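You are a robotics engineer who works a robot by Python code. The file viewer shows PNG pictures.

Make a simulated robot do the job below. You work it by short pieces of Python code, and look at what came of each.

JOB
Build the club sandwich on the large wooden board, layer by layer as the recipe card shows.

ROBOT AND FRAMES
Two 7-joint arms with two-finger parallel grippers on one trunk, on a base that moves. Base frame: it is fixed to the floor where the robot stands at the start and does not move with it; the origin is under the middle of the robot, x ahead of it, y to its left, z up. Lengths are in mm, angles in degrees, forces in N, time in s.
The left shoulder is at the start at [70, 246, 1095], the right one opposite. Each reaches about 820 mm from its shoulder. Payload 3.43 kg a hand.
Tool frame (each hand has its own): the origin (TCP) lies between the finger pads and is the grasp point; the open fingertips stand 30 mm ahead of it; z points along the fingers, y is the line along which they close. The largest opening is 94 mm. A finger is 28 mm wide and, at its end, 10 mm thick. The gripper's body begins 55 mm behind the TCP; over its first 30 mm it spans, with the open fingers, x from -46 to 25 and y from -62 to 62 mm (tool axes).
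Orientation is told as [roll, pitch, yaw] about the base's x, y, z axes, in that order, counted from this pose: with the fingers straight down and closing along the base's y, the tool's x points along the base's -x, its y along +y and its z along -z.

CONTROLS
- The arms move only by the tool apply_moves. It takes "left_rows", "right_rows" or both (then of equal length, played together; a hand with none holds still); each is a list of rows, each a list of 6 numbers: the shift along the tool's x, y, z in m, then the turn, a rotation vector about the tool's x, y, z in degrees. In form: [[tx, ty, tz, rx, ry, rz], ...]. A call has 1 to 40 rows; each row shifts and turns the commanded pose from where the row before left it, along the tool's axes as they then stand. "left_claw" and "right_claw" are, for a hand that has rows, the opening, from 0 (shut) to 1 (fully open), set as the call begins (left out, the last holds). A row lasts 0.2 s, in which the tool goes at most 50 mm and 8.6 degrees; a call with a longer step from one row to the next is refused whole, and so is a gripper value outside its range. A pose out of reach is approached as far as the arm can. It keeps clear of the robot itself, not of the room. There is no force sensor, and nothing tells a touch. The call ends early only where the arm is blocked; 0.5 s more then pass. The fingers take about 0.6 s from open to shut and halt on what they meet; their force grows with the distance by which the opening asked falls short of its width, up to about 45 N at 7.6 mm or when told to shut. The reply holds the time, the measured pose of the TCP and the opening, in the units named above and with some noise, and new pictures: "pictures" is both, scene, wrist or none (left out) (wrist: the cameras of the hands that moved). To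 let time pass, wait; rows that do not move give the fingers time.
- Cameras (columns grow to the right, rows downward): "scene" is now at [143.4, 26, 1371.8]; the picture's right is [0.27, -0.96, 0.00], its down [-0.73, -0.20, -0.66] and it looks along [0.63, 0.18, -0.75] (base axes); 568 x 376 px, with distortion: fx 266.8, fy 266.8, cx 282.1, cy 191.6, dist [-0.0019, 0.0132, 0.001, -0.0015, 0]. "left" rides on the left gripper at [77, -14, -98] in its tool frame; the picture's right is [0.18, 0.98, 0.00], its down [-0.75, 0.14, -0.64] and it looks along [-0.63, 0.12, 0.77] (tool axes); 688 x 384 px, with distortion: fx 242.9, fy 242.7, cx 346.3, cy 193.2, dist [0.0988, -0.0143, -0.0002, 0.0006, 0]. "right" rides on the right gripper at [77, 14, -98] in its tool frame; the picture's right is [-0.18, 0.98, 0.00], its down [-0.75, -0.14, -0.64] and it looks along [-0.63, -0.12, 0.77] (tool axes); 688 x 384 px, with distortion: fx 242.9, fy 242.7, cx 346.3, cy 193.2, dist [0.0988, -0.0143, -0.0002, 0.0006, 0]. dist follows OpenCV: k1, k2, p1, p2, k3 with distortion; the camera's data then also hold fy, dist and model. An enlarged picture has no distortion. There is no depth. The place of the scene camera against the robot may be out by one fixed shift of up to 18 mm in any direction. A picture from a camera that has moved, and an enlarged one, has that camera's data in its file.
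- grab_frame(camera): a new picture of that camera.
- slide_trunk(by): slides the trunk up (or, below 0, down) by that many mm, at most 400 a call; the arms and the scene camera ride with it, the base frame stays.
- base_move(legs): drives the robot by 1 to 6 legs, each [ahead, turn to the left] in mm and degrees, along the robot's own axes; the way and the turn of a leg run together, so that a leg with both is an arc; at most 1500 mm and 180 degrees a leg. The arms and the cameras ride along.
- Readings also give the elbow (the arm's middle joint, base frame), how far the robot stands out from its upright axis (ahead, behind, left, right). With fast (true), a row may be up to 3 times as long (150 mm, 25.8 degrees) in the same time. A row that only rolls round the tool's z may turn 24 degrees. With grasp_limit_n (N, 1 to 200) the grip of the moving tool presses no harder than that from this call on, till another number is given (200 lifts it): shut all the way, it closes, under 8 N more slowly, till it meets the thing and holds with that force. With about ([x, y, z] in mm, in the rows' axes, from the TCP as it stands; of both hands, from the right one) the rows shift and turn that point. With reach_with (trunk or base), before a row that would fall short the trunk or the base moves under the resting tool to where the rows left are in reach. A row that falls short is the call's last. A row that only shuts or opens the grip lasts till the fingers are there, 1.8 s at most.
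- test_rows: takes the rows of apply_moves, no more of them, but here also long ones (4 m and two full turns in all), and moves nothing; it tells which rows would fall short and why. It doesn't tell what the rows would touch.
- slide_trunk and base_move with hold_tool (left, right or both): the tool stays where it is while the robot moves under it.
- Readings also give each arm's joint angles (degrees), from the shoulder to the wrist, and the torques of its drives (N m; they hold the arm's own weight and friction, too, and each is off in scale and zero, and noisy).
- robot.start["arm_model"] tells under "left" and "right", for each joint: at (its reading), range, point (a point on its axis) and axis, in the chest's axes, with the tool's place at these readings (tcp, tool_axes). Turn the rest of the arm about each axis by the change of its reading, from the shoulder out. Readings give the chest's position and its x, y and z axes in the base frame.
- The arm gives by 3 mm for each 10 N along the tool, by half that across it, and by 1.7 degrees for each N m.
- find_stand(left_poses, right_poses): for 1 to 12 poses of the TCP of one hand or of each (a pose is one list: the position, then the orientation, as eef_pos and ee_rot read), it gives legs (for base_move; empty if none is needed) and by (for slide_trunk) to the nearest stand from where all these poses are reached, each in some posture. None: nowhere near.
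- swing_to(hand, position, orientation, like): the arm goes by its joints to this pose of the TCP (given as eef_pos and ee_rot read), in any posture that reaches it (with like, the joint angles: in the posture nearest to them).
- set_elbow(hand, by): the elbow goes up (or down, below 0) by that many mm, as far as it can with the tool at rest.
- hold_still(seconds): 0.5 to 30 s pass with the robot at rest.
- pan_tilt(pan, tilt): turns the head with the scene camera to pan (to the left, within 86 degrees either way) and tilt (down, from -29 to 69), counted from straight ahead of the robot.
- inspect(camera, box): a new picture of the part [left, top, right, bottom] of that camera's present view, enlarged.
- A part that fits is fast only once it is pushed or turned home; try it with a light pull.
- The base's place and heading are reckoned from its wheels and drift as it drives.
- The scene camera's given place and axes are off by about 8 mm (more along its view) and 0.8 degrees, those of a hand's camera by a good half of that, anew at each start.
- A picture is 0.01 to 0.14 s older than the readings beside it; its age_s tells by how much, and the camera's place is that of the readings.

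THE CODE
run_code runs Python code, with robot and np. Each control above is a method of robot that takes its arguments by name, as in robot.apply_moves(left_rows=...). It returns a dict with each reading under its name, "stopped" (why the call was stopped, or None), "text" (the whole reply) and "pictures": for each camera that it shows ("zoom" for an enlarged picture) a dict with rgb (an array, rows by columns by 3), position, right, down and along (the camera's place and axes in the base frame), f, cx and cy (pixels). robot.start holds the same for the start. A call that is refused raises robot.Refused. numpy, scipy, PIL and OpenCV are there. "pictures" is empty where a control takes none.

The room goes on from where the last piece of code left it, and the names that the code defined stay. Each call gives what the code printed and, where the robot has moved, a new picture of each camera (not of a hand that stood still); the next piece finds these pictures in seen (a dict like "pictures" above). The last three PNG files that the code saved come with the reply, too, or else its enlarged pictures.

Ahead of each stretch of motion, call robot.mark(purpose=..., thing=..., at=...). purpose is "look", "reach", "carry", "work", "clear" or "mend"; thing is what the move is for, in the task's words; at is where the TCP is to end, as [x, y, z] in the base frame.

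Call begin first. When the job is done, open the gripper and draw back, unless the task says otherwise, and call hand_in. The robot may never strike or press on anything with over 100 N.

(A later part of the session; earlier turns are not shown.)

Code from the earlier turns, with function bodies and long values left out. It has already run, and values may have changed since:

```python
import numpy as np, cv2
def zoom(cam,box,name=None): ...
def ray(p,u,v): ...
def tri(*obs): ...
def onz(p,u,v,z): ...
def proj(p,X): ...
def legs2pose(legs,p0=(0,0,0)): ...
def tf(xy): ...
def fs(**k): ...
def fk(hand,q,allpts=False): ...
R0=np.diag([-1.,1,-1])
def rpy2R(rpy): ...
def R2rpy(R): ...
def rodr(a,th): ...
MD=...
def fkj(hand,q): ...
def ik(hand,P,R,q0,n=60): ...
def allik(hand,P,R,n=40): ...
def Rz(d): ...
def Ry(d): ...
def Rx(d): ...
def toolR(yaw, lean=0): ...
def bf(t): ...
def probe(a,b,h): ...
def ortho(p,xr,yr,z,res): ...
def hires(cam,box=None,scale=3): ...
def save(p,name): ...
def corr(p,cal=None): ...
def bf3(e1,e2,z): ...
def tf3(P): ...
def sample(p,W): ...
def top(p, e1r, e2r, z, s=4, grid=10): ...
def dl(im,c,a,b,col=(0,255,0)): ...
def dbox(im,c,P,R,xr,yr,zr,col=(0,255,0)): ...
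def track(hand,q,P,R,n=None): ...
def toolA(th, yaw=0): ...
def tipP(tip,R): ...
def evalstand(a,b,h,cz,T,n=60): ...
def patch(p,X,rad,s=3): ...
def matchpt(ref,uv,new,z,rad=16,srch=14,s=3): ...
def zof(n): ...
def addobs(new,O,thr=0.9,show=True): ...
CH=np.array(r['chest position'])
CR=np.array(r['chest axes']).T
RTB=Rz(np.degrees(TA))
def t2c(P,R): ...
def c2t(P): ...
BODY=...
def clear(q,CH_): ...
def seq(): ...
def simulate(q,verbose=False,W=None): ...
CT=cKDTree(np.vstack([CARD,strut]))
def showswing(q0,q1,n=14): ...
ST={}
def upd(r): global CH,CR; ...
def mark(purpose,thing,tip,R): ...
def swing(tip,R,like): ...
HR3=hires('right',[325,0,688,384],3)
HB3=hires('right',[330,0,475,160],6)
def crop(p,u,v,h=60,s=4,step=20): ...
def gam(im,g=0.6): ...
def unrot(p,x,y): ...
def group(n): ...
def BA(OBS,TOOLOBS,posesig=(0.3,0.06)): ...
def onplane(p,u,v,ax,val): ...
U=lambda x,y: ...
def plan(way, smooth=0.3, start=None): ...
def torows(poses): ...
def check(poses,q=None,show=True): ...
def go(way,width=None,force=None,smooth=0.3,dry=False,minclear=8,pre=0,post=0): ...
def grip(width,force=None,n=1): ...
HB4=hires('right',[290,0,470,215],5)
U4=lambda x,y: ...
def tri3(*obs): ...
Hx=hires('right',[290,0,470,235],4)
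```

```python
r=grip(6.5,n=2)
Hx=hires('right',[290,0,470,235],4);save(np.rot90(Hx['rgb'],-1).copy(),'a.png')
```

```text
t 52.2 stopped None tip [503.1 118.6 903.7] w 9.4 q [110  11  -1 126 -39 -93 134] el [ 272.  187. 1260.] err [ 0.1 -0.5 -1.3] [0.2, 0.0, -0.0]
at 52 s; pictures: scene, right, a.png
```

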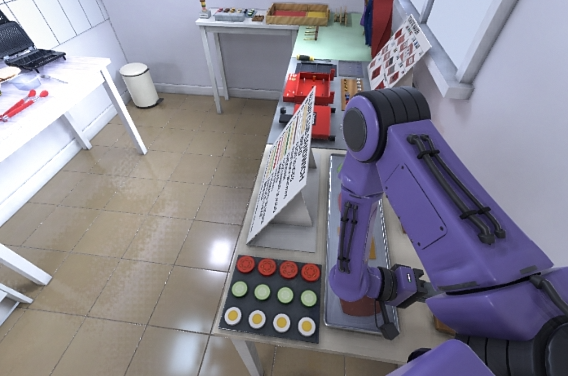

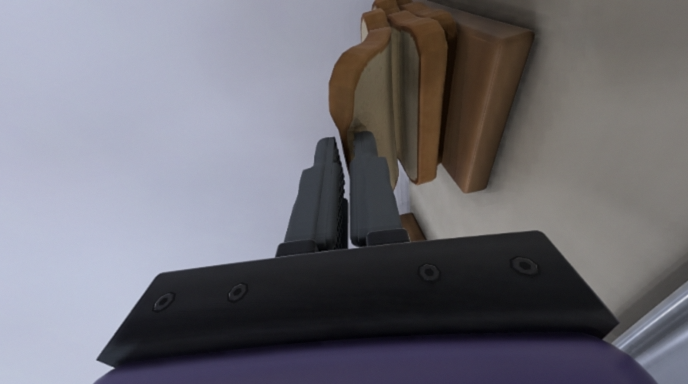

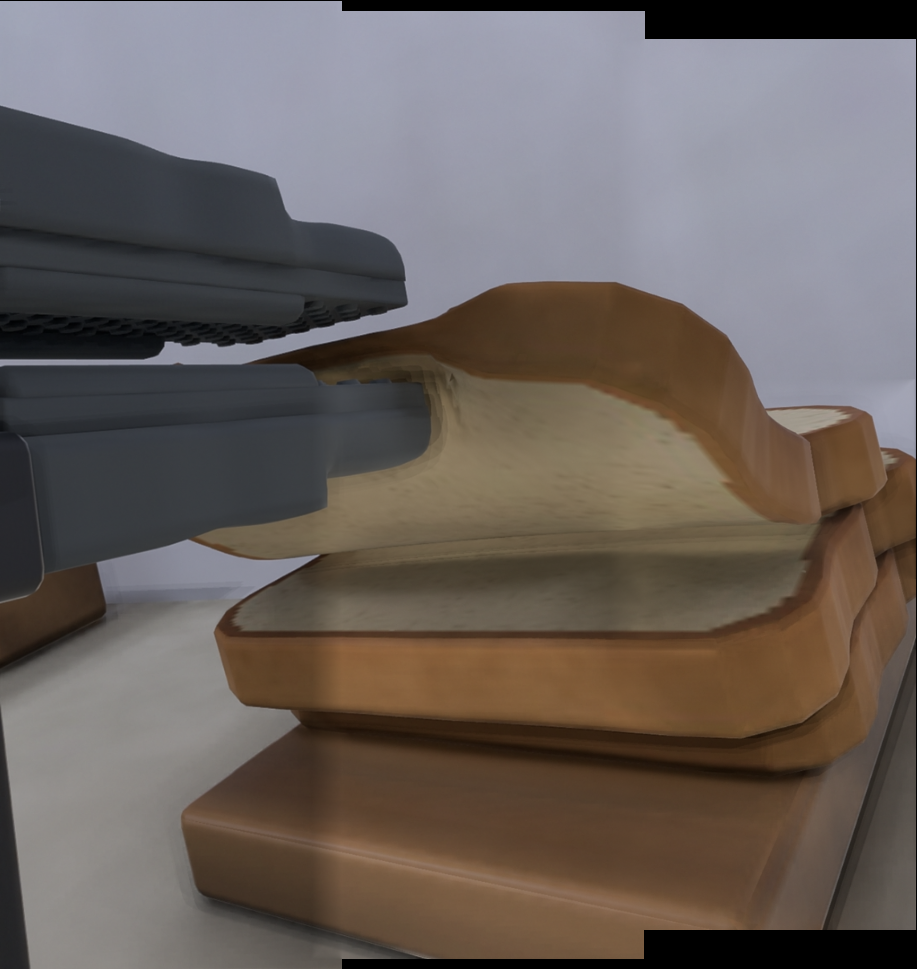

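```python
r=robot.hold_still(seconds=2);upd(r)
Hx=hires('right',[315,90,400,175],6);save(gam(np.rot90(Hx['rgb'],-1).copy(),0.7),'a.png')
Hy=hires('scene',[370,250,470,345],6);save(Hy,'b.png')
```

```text
t 54.2 stopped None tip [502.9 118.8 903.4] w 6.6 q [110  11  -1 126 -39 -93 134] el [ 272.  187. 1260.] err [-0.1 -0.2 -1.6] [0.2, 0.0, -0.0]
at 54 s; pictures: scene, a.png, b.png
```

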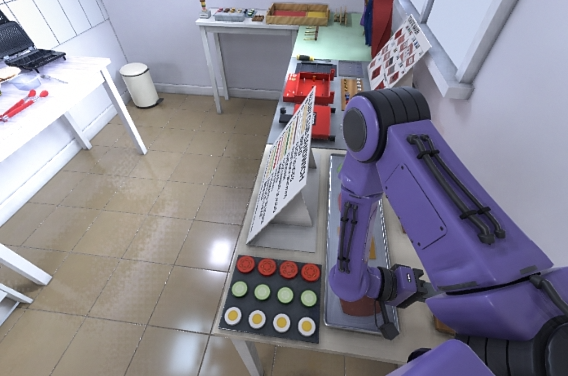

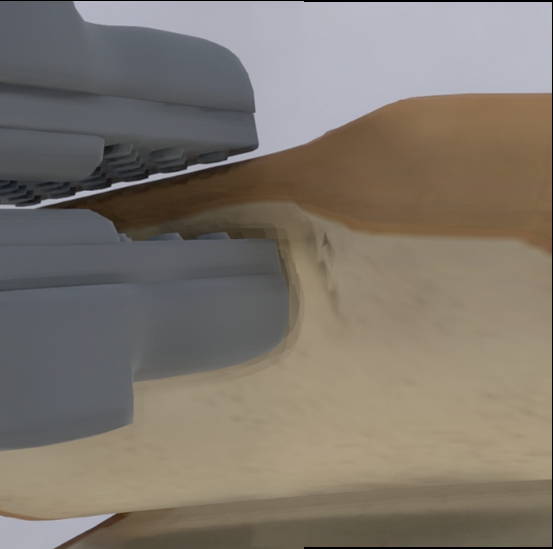

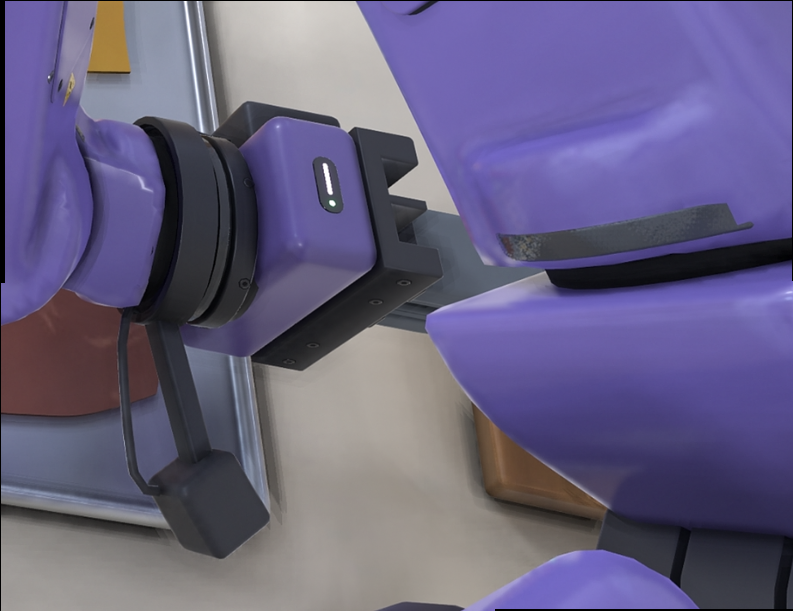

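```python
r=grip(3.0,n=2)
r=go([([512,122,935],toolA(8),60),([528,140,975],toolA(6),70)])
Hx=hires('right',[290,0,560,235],2.5);save(np.rot90(Hx['rgb'],-1).copy(),'a.png')
```

```text
t 55.7 stopped None tip [502.5 118.5 903.8] w 0.9 q [110  11  -1 126 -39 -93 134] el [ 273.  183. 1268.] err [-0.5 -0.5 -1.2] [0.1, 0.1, 0.0]
sim: 8 rows, card 81 wall 209 joint margin 10 err 0.1 lowest body 871 [125  12  -9 134 -41 -96 129] el [ 296.  168. 1332.]
t 57.8 stopped None tip [527.4 140.  976.9] w 3.5 q [125  12  -9 134 -41 -96 128] el [ 301.  164. 1336.] err [-0.6  0.   2. ] [-0.3, 0.1, -0.1]
at 58 s; pictures: scene, right, a.png
```

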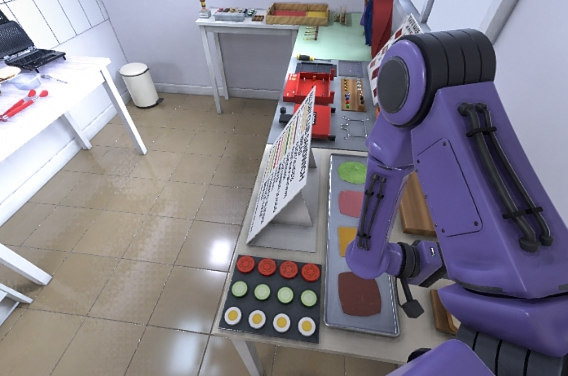

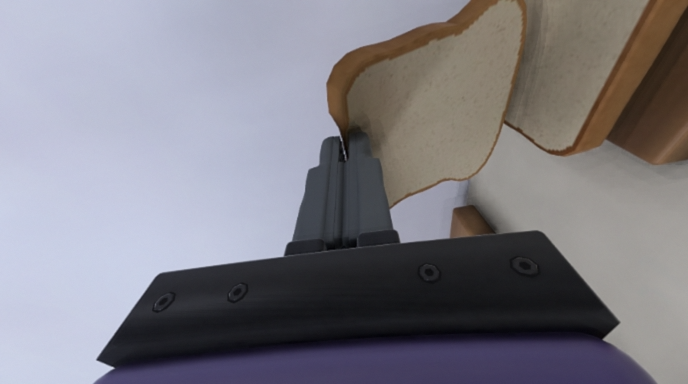

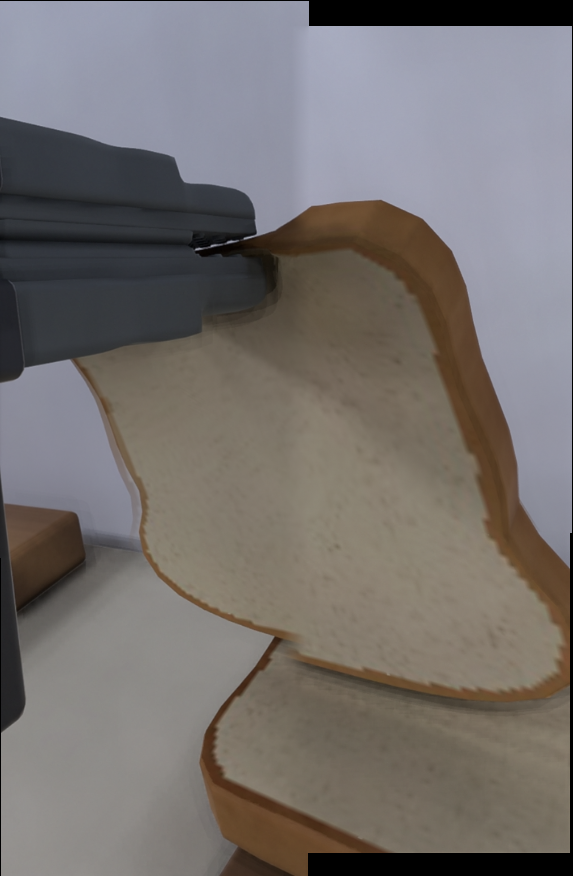

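```python
def pair(p,uv1,uv2,dvec):
    o,d1=ray(corr(p),*uv1);_,d2=ray(corr(p),*uv2);o=tf3(o);d1=RTB.T@d1;d2=RTB.T@d2
    s,res,_,_=np.linalg.lstsq(np.stack([-d1,d2],1),np.array(dvec,float),rcond=None)
    return o+s[0]*d1,o+s[1]*d2,np.sqrt(res)
Ux=lambda x,y:unrot(Hx,x,y)
print('lobes',pair(Hx,Ux(563,655),Ux(146,545),[0,103,0]))
print('notch',pair(Hx,Ux(492,535),Ux(147,500),[0,91,0]))
for xy in [(300,660),(340,670),(380,680)]: print(onplane(Hx,*Ux(*xy),1,140))
Hz=hires('right',[320,105,385,180],6);save(gam(np.rot90(Hz['rgb'],-1).copy(),0.7),'a.png')
```

```text
lobes (array([537.2,  86.6, 889.3]), array([541.6, 189. , 895.8]), array([7.9]))
notch (array([543. ,  95.2, 908.8]), array([543.1, 186.2, 909.1]), array([0.4]))
[532.2 140.  878.7]
[551.7 140.  863.8]
[575.6 140.  845.6]
at 59 s; pictures: a.png
```

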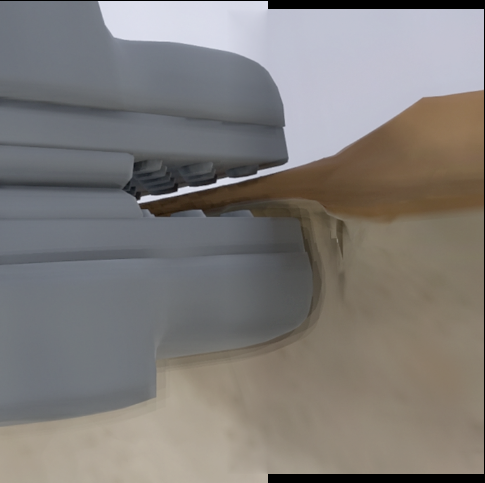

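```python
mark('carry','bread',[506,452,868],toolA(20))
r=go([([540,230,985],toolA(6),110),([590,430,978],toolA(6),130),([592,452,972],toolA(6),70),([592,452,954],toolA(6),40),([566,452,938],toolA(9),50)],smooth=0.5)
Hx=hires('right',[290,0,560,235],2.5);save(np.rot90(Hx['rgb'],-1).copy(),'a.png')
```

```text
sim: 22 rows, card 99 wall 145 joint margin 11 err 0.3 lowest body 902 [ 101   32   -5   60  -49 -104   83] el [ 369.  218. 1212.]
t 63.3 stopped None tip [564.7 450.6 937.3] w 3.5 q [ 101   31   -6   61  -48 -104   83] el [ 367.  217. 1212.] err [-1.4 -1.4 -0.8] [-0.2, -0.2, 0.2]
at 63 s; pictures: scene, right, a.png
```

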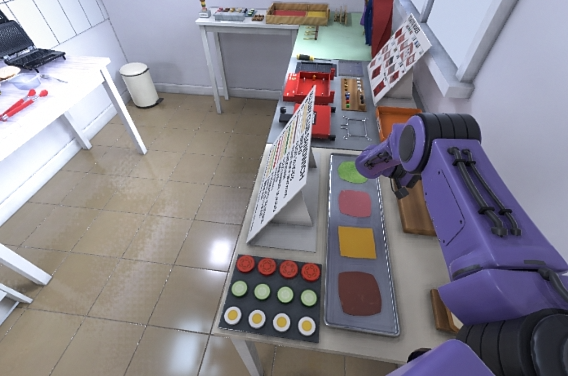

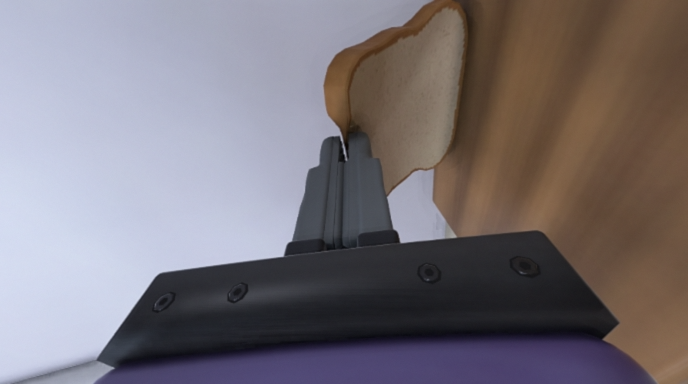

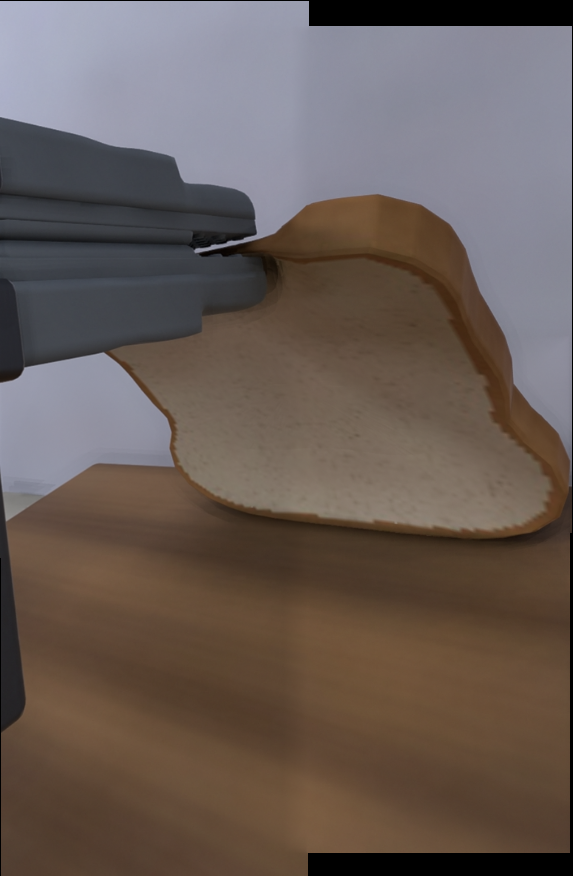

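```python
Ux=lambda x,y:unrot(Hx,x,y)
print('lobes',pair(Hx,Ux(556,490),Ux(176,460),[0,103,0]))
print('notch',pair(Hx,Ux(503,425),Ux(173,425),[0,91,0]))
for xy in [(270,518),(370,529),(460,537)]: print(onplane(Hx,*Ux(*xy),2,848.5))
print('board corner',onplane(Hx,*Ux(97,464),2,847.5))
```

```text
lobes (array([596.2, 395.4, 870.2]), array([597.4, 498.4, 872.6]), array([2.7]))
notch (array([593.4, 402.1, 886.1]), array([593.4, 493.1, 886. ]), array([0.1]))
[610.4 476.5 848.5]
[610.2 444.7 848.5]
[611.  421.3 848.5]
board corner [644.  581.7 847.5]
at 63 s; pictures: none, as the robot has not moved
```

```python
r=go([([538,452,915],toolA(13),55),([519,452,890],toolA(17),55),([509,452,869],toolA(20),40)],smooth=0.4)
Hx=hires('right',[290,0,560,235],2.5);save(np.rot90(Hx['rgb'],-1).copy(),'a.png')
```

```text
sim: 12 rows, card 71 wall 170 joint margin 50 err 0.0 lowest body 851 [  93   29    3   52  -44 -100   81] el [ 351.  216. 1178.]
t 66.1 stopped None tip [508.6 451.5 868.6] w 3.5 q [  93   29    3   52  -44 -100   81] el [ 350.  218. 1181.] err [-0.5 -0.6 -0.5] [0.2, -0.1, 0.1]
at 66 s; pictures: scene, right, a.png
```

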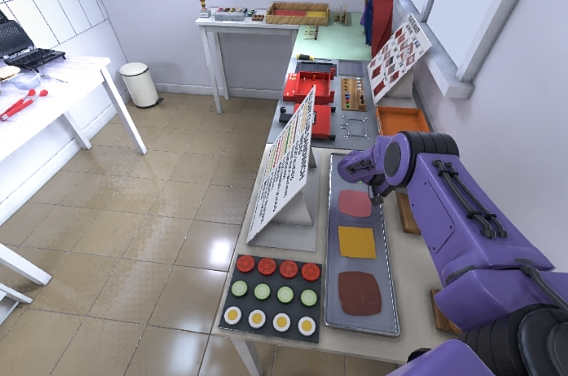

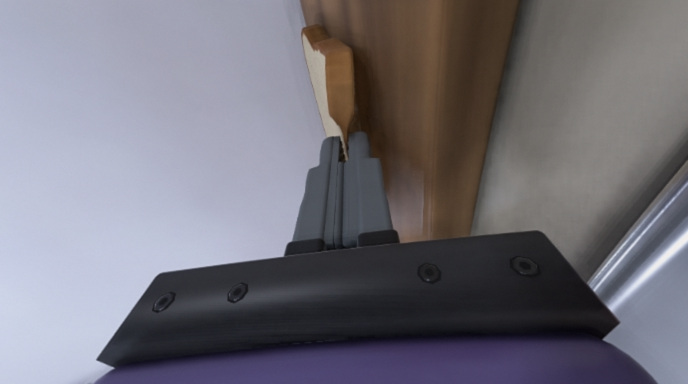

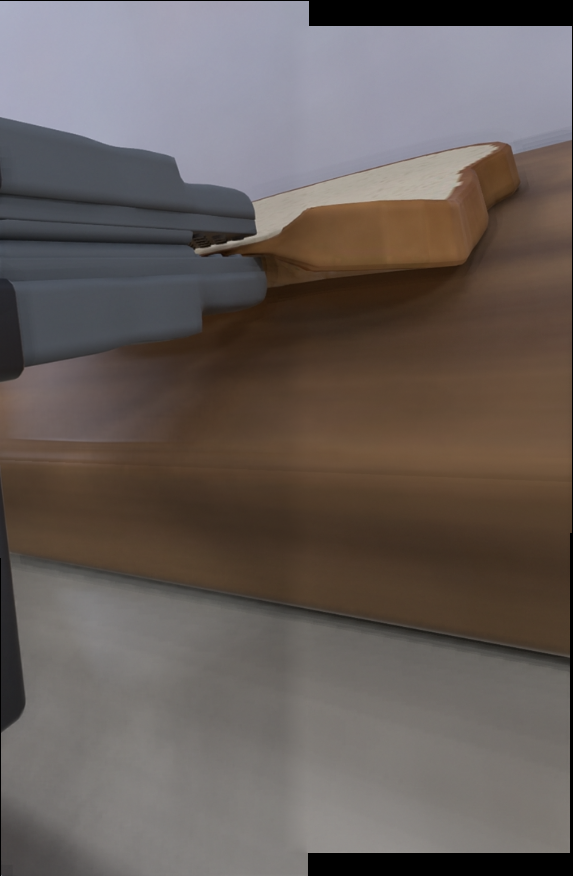

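```python
mark('clear','bread',[465,452,885],toolA(24))
r=go([([488,452,868.5],toolA(20),45),([465,452,885],toolA(24),70)],width=15,pre=2)
Hx=hires('right',[290,0,470,200],4);save(np.rot90(Hx['rgb'],-1).copy(),'a.png')
def toolV(yaw,roll=0,lean=0): # roll>0: fingers point to the left of the camera's heading
    return Rz(yaw)@Rx(roll)@Ry(-lean)@R0
def simW(W,q=None,verbose=True):
    q=ST['q'] if q is None else q;worst=[999,999,999,0]
    for n,P,R in W:
        Q,e=track('right',q,*t2c(tipP(P,R),R));q=Q[-1]
        cl=np.array([clear(x,CH)[:2] for x in Q[::-2]]).min(0);mg=np.minimum(Q-MD['right']['lo'],MD['right']['hi']-Q).min()
        worst=[min(worst[0],cl[0]),min(worst[1],cl[1]),min(worst[2],mg),max(worst[3],e)]
        if verbose and (n or e>1): print(n.ljust(10),np.round(q).astype(int),'card,wall',np.round(cl),'el',np.round(clear(q,CH)[2]),'err %.1f'%e)
        if e>30: break
    return np.round(worst,1),q
print(toolV(0,30)[:,2])
LET=[('hover',[335,520,870],toolV(0)),('pick',[335,524,823],toolV(0)),('lift',[335,545,945],toolV(0,10)),('over',[552,500,975],toolV(0,10)),('lay',[552,410,872],toolV(0,35)),('up',[540,380,920],toolV(0,20)),('via',[330,220,900],toolV(90)),('tom',[207,166,865],toolV(135,0,5))]
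simW([('',[420,470,920],toolV(55,-35))]+LET)
```

```text
sim: 6 rows, card 42 wall 215 joint margin 49 err 0.1 lowest body 851 [  98   27    5   55  -41 -102   82] el [ 340.  215. 1200.]
t 68.4 stopped None tip [464.3 453.  884.3] w 15.4 q [  98   26    4   55  -40 -102   81] el [ 341.  216. 1203.] err [-0.7  0.9 -0.7] [0.1, 0.0, 0.2]
[ 0.   0.5 -0.9]
hover      [  -1  -22  146  138  163 -111   89] card,wall [  9. 219.] el [ 278. -130.  930.] err 570.2
at 68 s; pictures: scene, right, a.png
```

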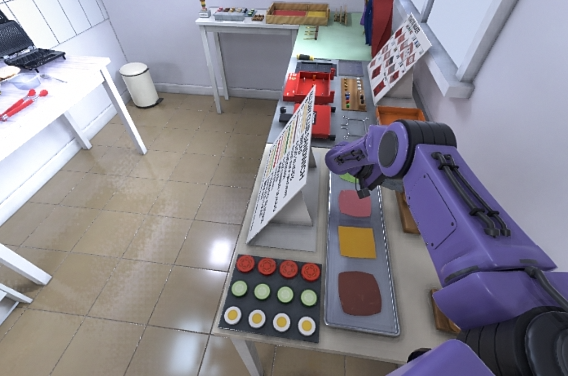

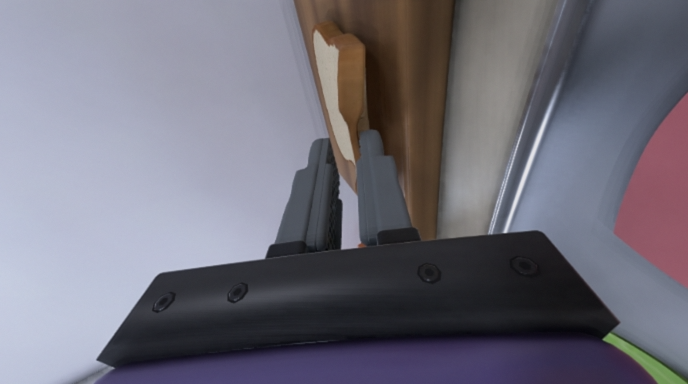

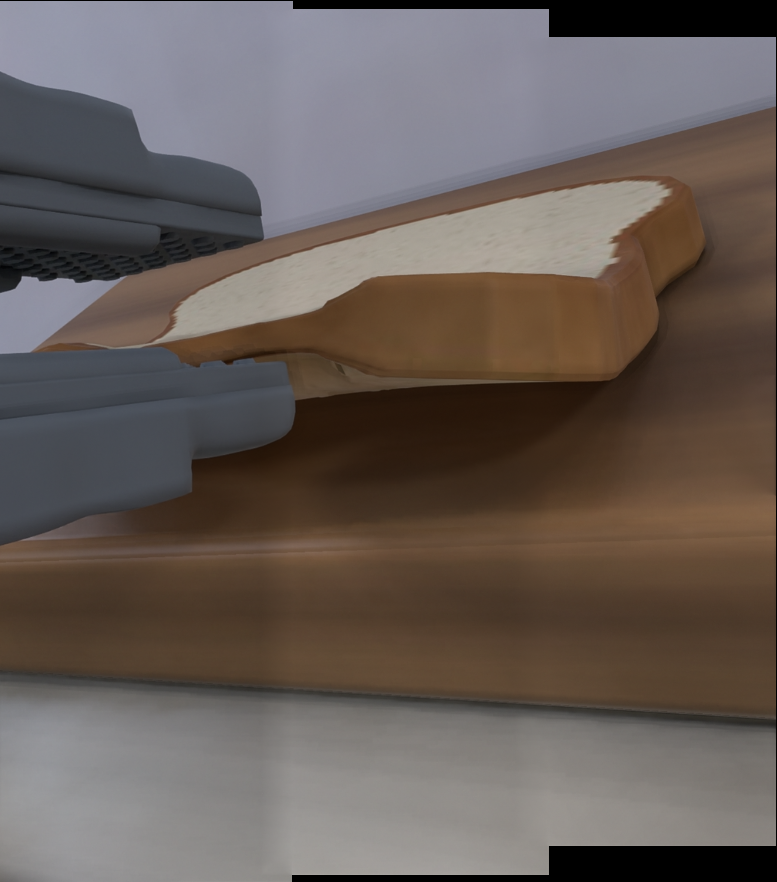

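```python
mark('mend','bread',[510,453,885],toolA(25))
r=go([([511,453,885],toolA(25),45)])
Hx=hires('right',[290,0,470,200],4)
r=grip(50,n=2)
Hy=hires('right',[290,0,470,200],4);save(np.hstack([np.rot90(h['rgb'],-1)[:860] for h in (Hx,Hy)]),'a.png')
```

```text
sim: 7 rows, card 45 wall 203 joint margin 50 err 0.0 lowest body 874 [101  32   2  59 -46 -96  79] el [ 365.  218. 1211.]
t 70.4 stopped None tip [511.  452.7 886. ] w 15.4 q [101  32   3  59 -47 -96  79] el [ 370.  218. 1213.] err [-0.  -0.3  1. ] [-0.1, -0.0, 0.2]
t 71.1 stopped None tip [511.1 452.9 885.8] w 50.5 q [101  32   3  59 -47 -96  79] el [ 370.  218. 1211.] err [ 0.1 -0.1  0.8] [-0.1, -0.0, 0.2]
at 71 s; pictures: scene, right, a.png
```

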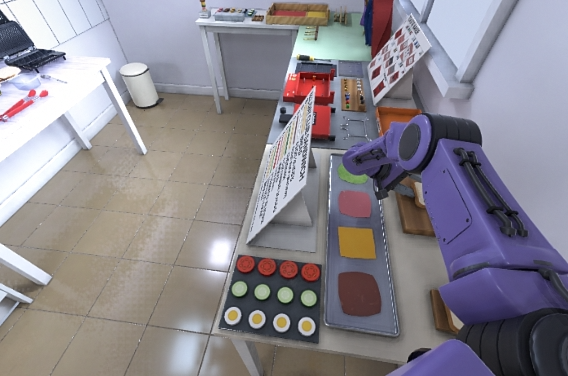

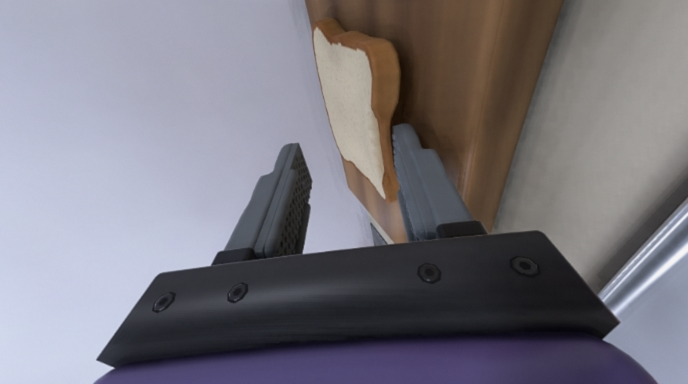

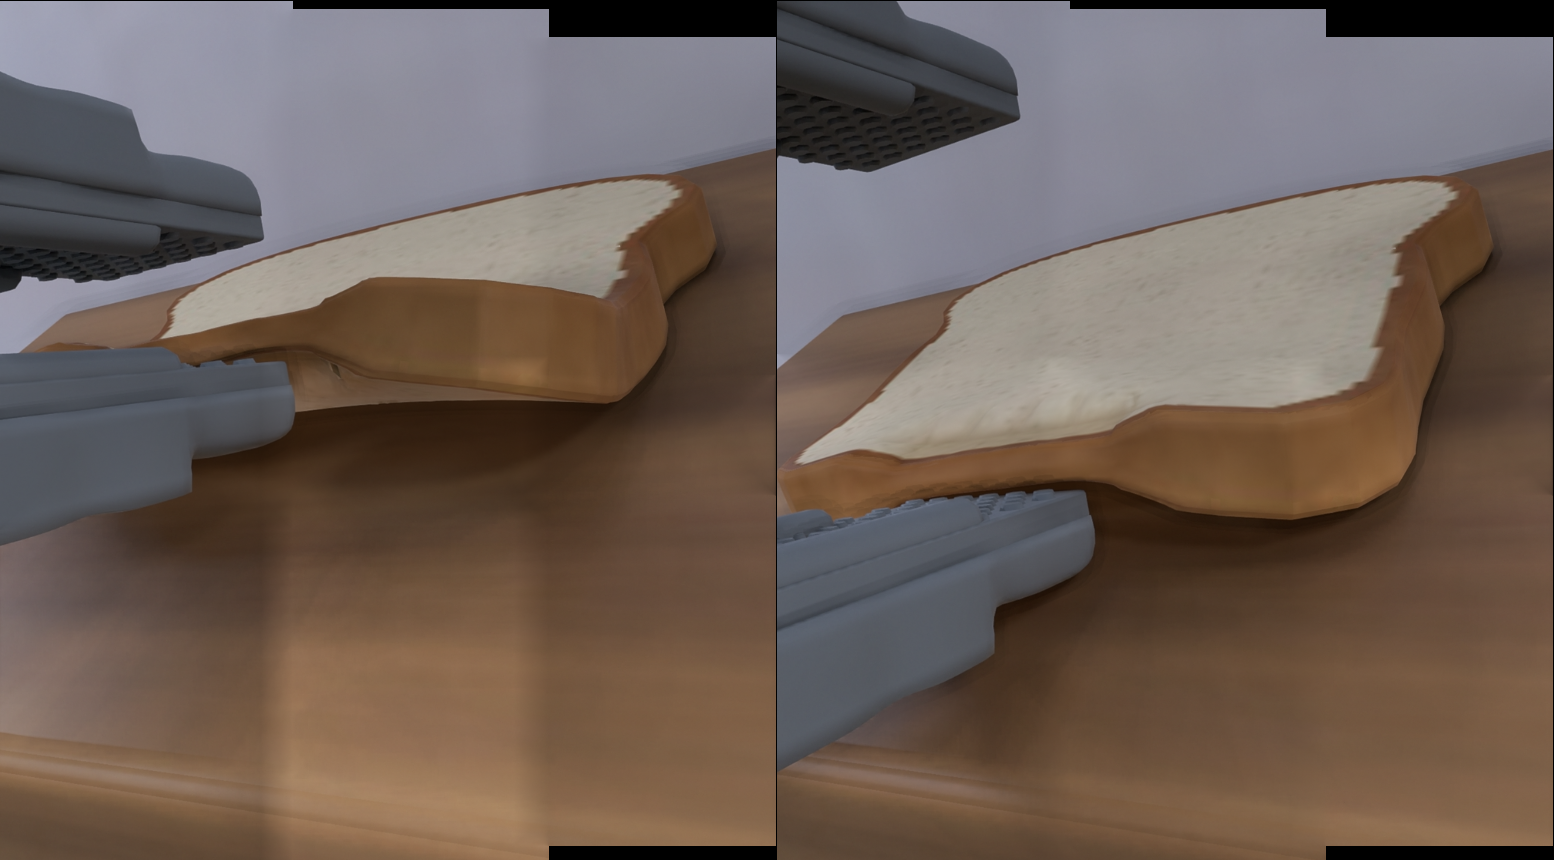

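```python
def atL(Lp,R,w,sy=1): return np.array(Lp,float)-sy*w/2*R[:,1]
mark('clear','bread',atL([478,453,868],toolA(65),50),toolA(65))
r=go([(atL([498,453,858],toolA(45),50),toolA(45),60),(atL([492,453,856],toolA(58),50),toolA(58),60),(atL([478,453,868],toolA(65),50),toolA(65),60)])
Hx=hires('right',[230,0,470,200],3);save(np.rot90(Hx['rgb'],-1).copy(),'a.png')
save(top(Hx,(450,650),(370,540),860.5,4),'b.png')
```

```text
sim: 8 rows, card 95 wall 106 joint margin 44 err 0.2 lowest body 879 [126  57   8  73 -52 -77  58] el [ 497.  189. 1266.]
t 73.1 stopped None tip [502.5 452.6 878.5] w 50.5 q [126  57   8  73 -52 -77  58] el [ 495.  187. 1267.] err [ 1.8 -0.5 -0.2] [0.0, -0.2, 0.3]
at 73 s; pictures: scene, right, a.png, b.png
```

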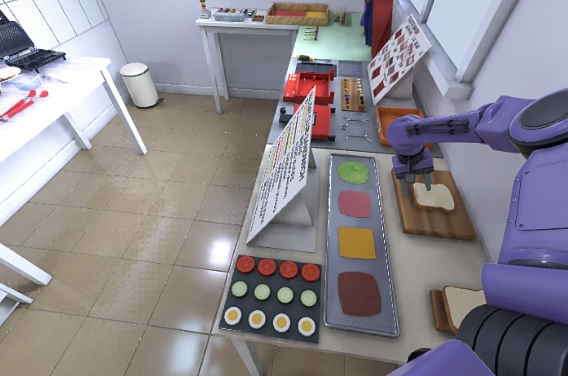

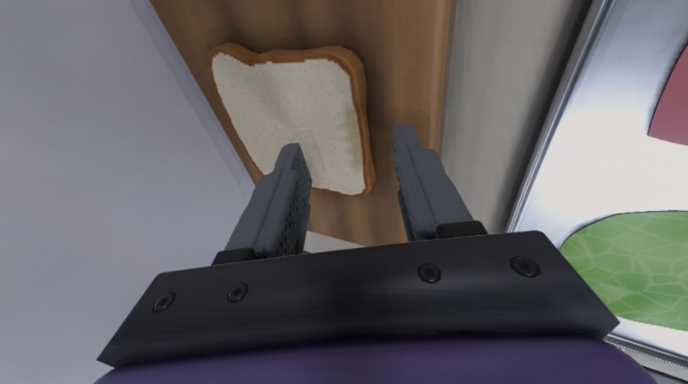

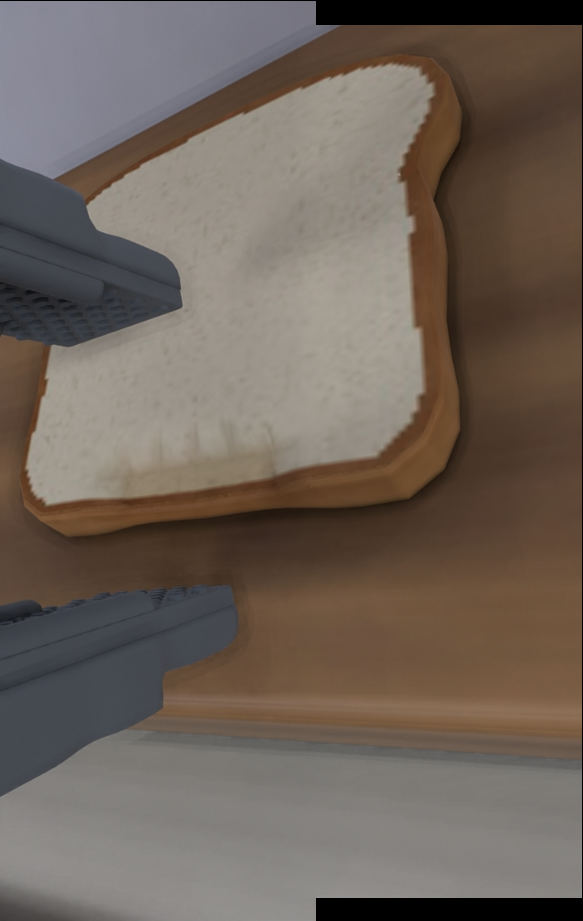

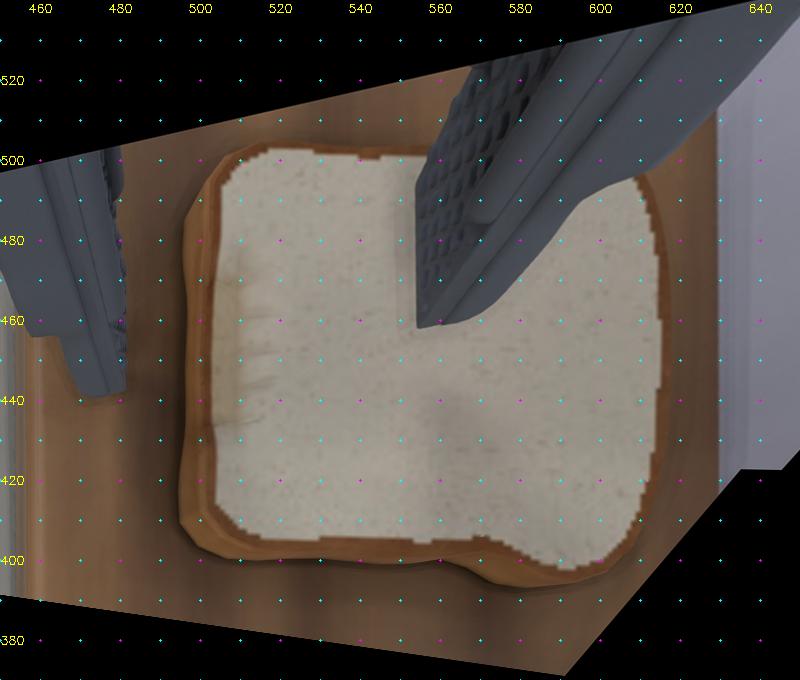

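```python
HS5=hires('scene',[325,105,485,245],6);save(HS5,'a.png')
save(top(HS5,(250,410),(350,650),824,3),'b.png')
def swivels(P,R,q0,step=8,n=14):
    Pc,Rc=t2c(P,R);q,e,_=ik('right',Pc,Rc,q0,100)
    if e>1: return []
    out=[q]
    for sg in(1,-1):
        qq=q.copy();prev=None
        for i in range(n):
            N=np.linalg.svd(fkj('right',qq)[3])[2][-1]
            if prev is None: N=N*sg*np.sign(N[2])
            elif N@prev<0: N=-N
            prev=N;qq,e,_=ik('right',Pc,Rc,qq+N*step*2,30)
            if e>1 or np.minimum(qq-MD['right']['lo'],MD['right']['hi']-qq).min()<3: break
            out=out+[qq] if sg>0 else [qq]+out
    return out
for q in swivels(tipP([335,512,865],toolV(0)),toolV(0),[100,35,12,45,-20,-60,120],n=7):
    print(np.round(q).astype(int),np.round(clear(q,CH)[2]),simW(LET[1:],q,False)[0])
```

```text
[ 97  13 -46  46  72 -77 100] [ 296.  203. 1210.] [31.1 47.9  9.1  0.3]
[100  16 -38  46  60 -73 102] [ 309.  206. 1221.] [45.5 32.4  1.  57.5]
[103  20 -29  46  48 -71 105] [ 324.  209. 1229.] [45.5 33.6  1.  43.3]
[105  24 -21  46  36 -69 108] [ 340.  212. 1235.] [30.9 36.   1.  21. ]
[106  28 -12  46  24 -68 112] [ 356.  214. 1238.] [30.9 40.5  1.5  0.3]
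[107  32  -3  46  12 -68 117] [ 373.  215. 1237.] [30.9 48.   1.7  0.3]
[107  36   6  46   1 -69 121] [ 389.  216. 1234.] [30.9 48.   1.  10.9]
[106  40  16  46 -10 -71 126] [ 405.  217. 1228.] [30.9 31.5  1.  16.6]
[104  44  26  46 -20 -74 130] [ 419.  216. 1220.] [30.9 17.6  1.  16.6]
[100  48  37  46 -29 -77 134] [ 431.  216. 1210.] [ 30.9 -39.    4.8   0.3]
[ 96  51  49  46 -38 -80 137] [ 442.  214. 1198.] [ 30.9 -57.7   9.1   0.3]
[ 91  53  61  46 -45 -84 140] [ 449.  213. 1185.] [ 30.9 -66.7   9.1   0.3]
[ 86  54  74  46 -52 -88 143] [ 455.  211. 1172.] [ 31.1 -70.    9.1   0.3]
[ 80  55  86  46 -58 -92 145] [ 458.  208. 1159.] [ 31.1 -68.4   9.1   0.3]
[ 73  55  99  46 -65 -96 146] [ 459.  206. 1145.] [ 31.1 -63.2   9.1   0.3]
at 73 s; pictures: a.png, b.png
```

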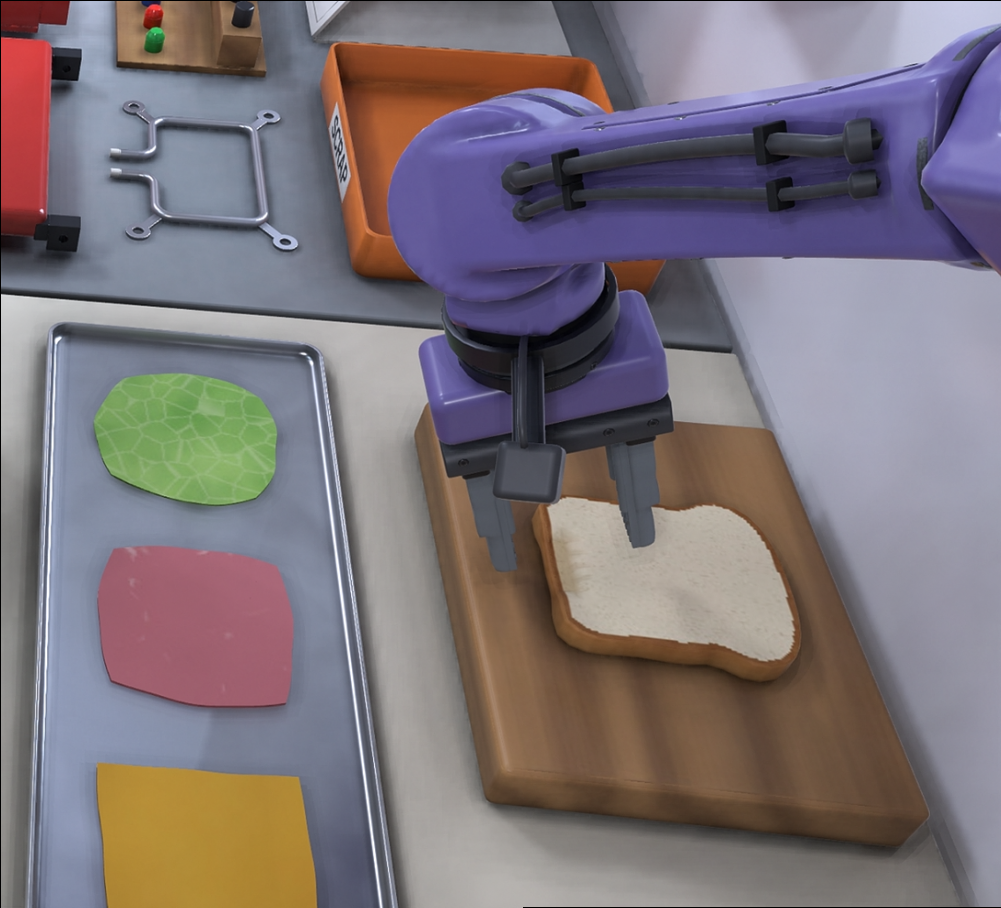

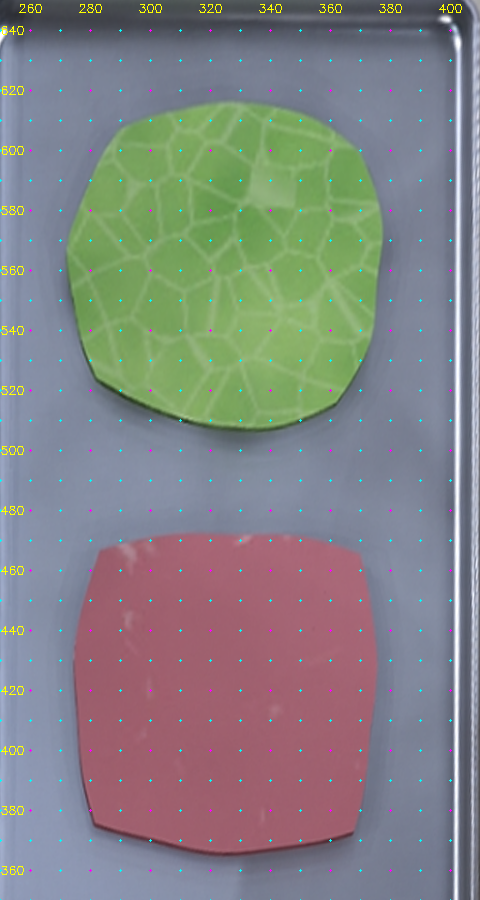

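```python
SW=swivels(tipP([335,512,865],toolV(0)),toolV(0),[100,35,12,45,-20,-60,120],n=7)
LET=[('pick',[328,524,823],toolV(0)),('lift',[330,545,940],toolV(0,15)),('over',[558,505,965],toolV(0,15)),('lay',[558,412,872],toolV(0,35)),('up',[550,380,910],toolV(0,35))]
for i in (0,4): simW(LET,SW[i]);print()
simW([('a',[470,470,905],toolV(65,-15)),('b',[380,500,895],toolV(20,0)),('c',[335,512,865],toolV(0))]+LET)
showswing(ST['q'],SW[4],8)
```

```text
pick       [ 87  18 -44  30  73 -79 107] card,wall [ 48. 246.] el [ 324.  209. 1158.] err 0.1
lift       [109   5 -51  62  73 -61  88] card,wall [ 40. 261.] el [ 266.  180. 1269.] err 0.2
over       [119  25 -59  70  74 -62  60] card,wall [78. 42.] el [ 375.  197. 1305.] err 0.0
lay        [135  33 -49 107 130 -33 -33] card,wall [236.  42.] el [ 431.  175. 1343.] err 0.0
up         [142  27 -54 117 129 -35 -32] card,wall [262.  45.] el [ 416.  151. 1380.] err 0.0

pick       [ 92  28  -7  30  27 -73 115] card,wall [ 48. 230.] el [ 355.  216. 1174.] err 0.1
lift       [122  23 -19  62  17 -49 107] card,wall [ 40. 232.] el [ 350.  192. 1310.] err 0.1
over       [143  44 -36  70  11 -49  85] card,wall [78. 42.] el [ 483.  163. 1339.] err 0.0
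lay        [169  54 -53 107  -9  10  57] card,wall [268.  38.] el [ 565.  111. 1338.] err 3.8
up         [169  44 -58 117 -28  12  79] card,wall [269.  41.] el [ 536.   98. 1381.] err 25.1

a          [121  55  14  59 -31 -85  70] card,wall [173. 108.] el [ 482.  197. 1259.] err 0.3
b          [117  49  14  57 -19 -71 107] card,wall [ 92. 128.] el [ 452.  205. 1258.] err 0.1
c          [106  40  16  46 -10 -71 126] card,wall [ 65. 160.] el [ 405.  217. 1228.] err 0.0
pick       [ 91  36  22  30  -4 -74 123] card,wall [ 48. 206.] el [ 380.  218. 1170.] err 0.1
lift       [124  40   5  62 -23 -54 129] card,wall [ 40. 182.] el [ 421.  199. 1297.] err 0.2
over       [160  62 -22  70 -32 -58 111] card,wall [78. 41.] el [ 562.  137. 1303.] err 0.0
lay        [155  47 -49 107 -49  16 104] card,wall [268.  33.] el [ 520.  137. 1351.] err 1.5
up         [163  39 -55 117 -51  17 105] card,wall [262.  45.] el [ 509.  108. 1390.] err 0.0
0.00 tcp [490. 453. 905.] card 173 wall 106 lowest 853 el [ 497.  189. 1266.]
0.12 tcp [484. 451. 900.] card 174 wall 123 lowest 849 el [ 480.  195. 1267.]
0.25 tcp [475. 452. 896.] card 172 wall 140 lowest 847 el [ 463.  200. 1266.]
0.38 tcp [462. 457. 894.] card 167 wall 148 lowest 847 el [ 446.  205. 1265.]
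0.50 tcp [445. 464. 893.] card 146 wall 162 lowest 848 el [ 428.  209. 1262.]
0.62 tcp [424. 474. 893.] card 124 wall 181 lowest 851 el [ 410.  211. 1257.]
0.75 tcp [399. 486. 893.] card 104 wall 207 lowest 855 el [ 392.  213. 1252.]
0.88 tcp [369. 499. 894.] card 85 wall 221 lowest 860 el [ 374.  214. 1245.]
1.00 tcp [335. 512. 895.] card 65 wall 230 lowest 865 el [ 356.  214. 1238.]
at 73 s; pictures: none, as the robot has not moved
```

```python
LET=[('pick',[328,524,823],toolV(0)),('lift',[330,540,935],toolV(0)),('over',[558,505,960],toolV(0)),('lay',[558,412,865],toolV(0)),('up',[550,400,910],toolV(0)),('via',[330,220,900],toolV(90)),('tom',[207,166,865],toolV(135,0,5))]
for i in (0,2,4): print(simW(LET,SW[i])[0]);print()
simW([('a',[470,470,905],toolV(65,-15)),('b',[380,500,895],toolV(20,0)),('c',[335,512,865],toolV(0))]+LET)
```

```text
pick       [ 87  18 -44  30  73 -79 107] card,wall [ 48. 246.] el [ 324.  209. 1158.] err 0.1
lift       [ 99  18 -46  32  71 -90 112] card,wall [ 40. 246.] el [ 324.  210. 1218.] err 0.0
over       [110  35 -55  44  69 -87  85] card,wall [78. 42.] el [ 412.  212. 1254.] err 0.0
lay        [111  25 -54  78  72 -63  59] card,wall [196.  42.] el [ 365.  208. 1269.] err 0.0
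up         [118  20 -58  85  71 -65  59] card,wall [201.  45.] el [ 349.  195. 1304.] err 0.0
via        [141 -11 -29 133  70 -35 -30] card,wall [94. 60.] el [ 239.   64. 1403.] err 0.0
tom        [143 -10  -2 134  70 -12 -67] card,wall [ 31. 289.] el [ 235.   56. 1406.] err 0.3
[31.  42.   9.1  0.3]

pick       [ 90  23 -26  30  50 -75 110] card,wall [ 48. 239.] el [ 338.  213. 1169.] err 0.1
lift       [103  23 -28  32  49 -86 115] card,wall [ 40. 237.] el [ 341.  213. 1229.] err 0.0
over       [118  41 -39  44  44 -82  90] card,wall [78. 42.] el [ 441.  204. 1272.] err 0.0
lay        [125  36 -43  78  40 -52  69] card,wall [253.  42.] el [ 425.  195. 1304.] err 0.0
up         [132  30 -48  84  40 -54  70] card,wall [261.  45.] el [ 413.  178. 1342.] err 0.0
via        [152  11 -22 133  10 -20  12] card,wall [94. 59.] el [ 349.   94. 1431.] err 0.3
tom        [143   0   1 134  -4  -5  -2] card,wall [ 31. 238.] el [ 276.   89. 1409.] err 0.3
[30.9 42.   9.1  0.3]

pick       [ 92  28  -7  30  27 -73 115] card,wall [ 48. 230.] el [ 355.  216. 1174.] err 0.1
lift       [105  29 -10  32  27 -85 120] card,wall [ 40. 228.] el [ 360.  215. 1233.] err 0.0
over       [124  49 -23  44  19 -81  98] card,wall [78. 42.] el [ 474.  194. 1276.] err 0.0
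lay        [137  47 -34  78   8 -49  86] card,wall [268.  42.] el [ 486.  176. 1313.] err 0.0
up         [146  41 -40  84   9 -51  87] card,wall [261.  45.] el [ 478.  157. 1351.] err 0.0
via        [156  22 -19 133 -28 -23  47] card,wall [94. 59.] el [ 409.  105. 1425.] err 0.3
tom        [143   5   3 134 -45  -7  38] card,wall [ 31. 210.] el [ 294.  102. 1408.] err 0.0
[30.9 42.   9.1  0.3]

a          [121  55  14  59 -31 -85  70] card,wall [173. 108.] el [ 482.  197. 1259.] err 0.3
b          [117  49  14  57 -19 -71 107] card,wall [ 92. 128.] el [ 452.  205. 1258.] err 0.1
c          [106  40  16  46 -10 -71 126] card,wall [ 65. 160.] el [ 405.  217. 1228.] err 0.0
pick       [ 91  36  22  30  -4 -74 123] card,wall [ 48. 206.] el [ 380.  218. 1170.] err 0.1
lift       [104  38  20  32  -4 -87 128] card,wall [ 40. 214.] el [ 389.  217. 1226.] err 0.0
over       [128  62   7  44 -17 -87 113] card,wall [78. 42.] el [ 523.  180. 1256.] err 0.0
lay        [163  71 -27  78 -39 -64 118] card,wall [268.  17.] el [ 586.  131. 1267.] err 0.0
up         [169  61 -35  84 -31 -62 116] card,wall [261.  19.] el [ 574.  120. 1314.] err 0.3
via        [164  43 -17 133 -58 -41  78] card,wall [94. 33.] el [ 507.  115. 1386.] err 0.4
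tom        [139  34  12 134 -81 -36  74] card,wall [ 31. 108.] el [ 411.  167. 1360.] err 0.0
at 73 s; pictures: none, as the robot has not moved
```

```python
def swingcheck(q1,w=None,n=16):
    w=ST['w'] if w is None else w;out=[];q0=ST['q']
    for s in np.linspace(0,1,n+1):
        q=q0+(q1-q0)*s;p,R,pts,_=fkj('right',q);Rt=RTB.T@CR@R;tc=c2t(p);c=clear(q,CH)
        tips=np.array([tc+Rt@[x,y,30] for x in(-14,14) for y in(-w/2-8,w/2+8)]+[tc+Rt@b for b in BODY])
        out.append((min(c[0],CT.query(tips)[0].min()),c[1],min(t[2]-floor(t) for t in tips),np.degrees(np.arccos(-Rt[2,2]))))
    out=np.array(out);print('swing: card %.0f wall %.0f max tilt %.0f; height over things'%(out[:,0].min(),out[:,1].min(),out[:,3].max()),np.round(out[:,2]).astype(int));return out
STACK=861
def floor(t):
    if 490<t[0]<628 and 390<t[1]<515: return STACK
    if 455<t[0]<650 and 325<t[1]<592: return 848
    if 480<t[0]<650 and 50<t[1]<180: return 862
    return 834
tip=[328,521,875];R=toolV(0)
qg,e,_=ik('right',*t2c(tipP(tip,R),R),SW[4],100);o=swingcheck(qg)
if o[:,2].min()>5:
    mark('reach','lettuce leaf',[328,524,823],R)
    r=swing(tip,R,qg)
    HL1=hires('right',[170,0,560,235],3);save(HL1,'a.png');save(top(HL1,(260,400),(440,630),824,4),'b.png')
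```

```text
code57:6: RuntimeWarning: invalid value encountered in arccos
  out.append((min(c[0],CT.query(tips)[0].min()),c[1],min(t[2]-floor(t) for t in tips),np.degrees(np.arccos(-Rt[2,2]))))
swing: card 61 wall 106 max tilt nan; height over things [15 13 12 11 11 13 14 21 26 27 29 30 32 34 36 39 41]
t 75.4 stopped None tip [329.5 520.8 874.3] w 50.5 q [104  28 -11  41  24 -73 115] el [ 356.  216. 1231.] err [ 1.4 -0.1 -0.7] [-0.3, -0.1, -0.2]
at 75 s; pictures: scene, right, a.png, b.png
```

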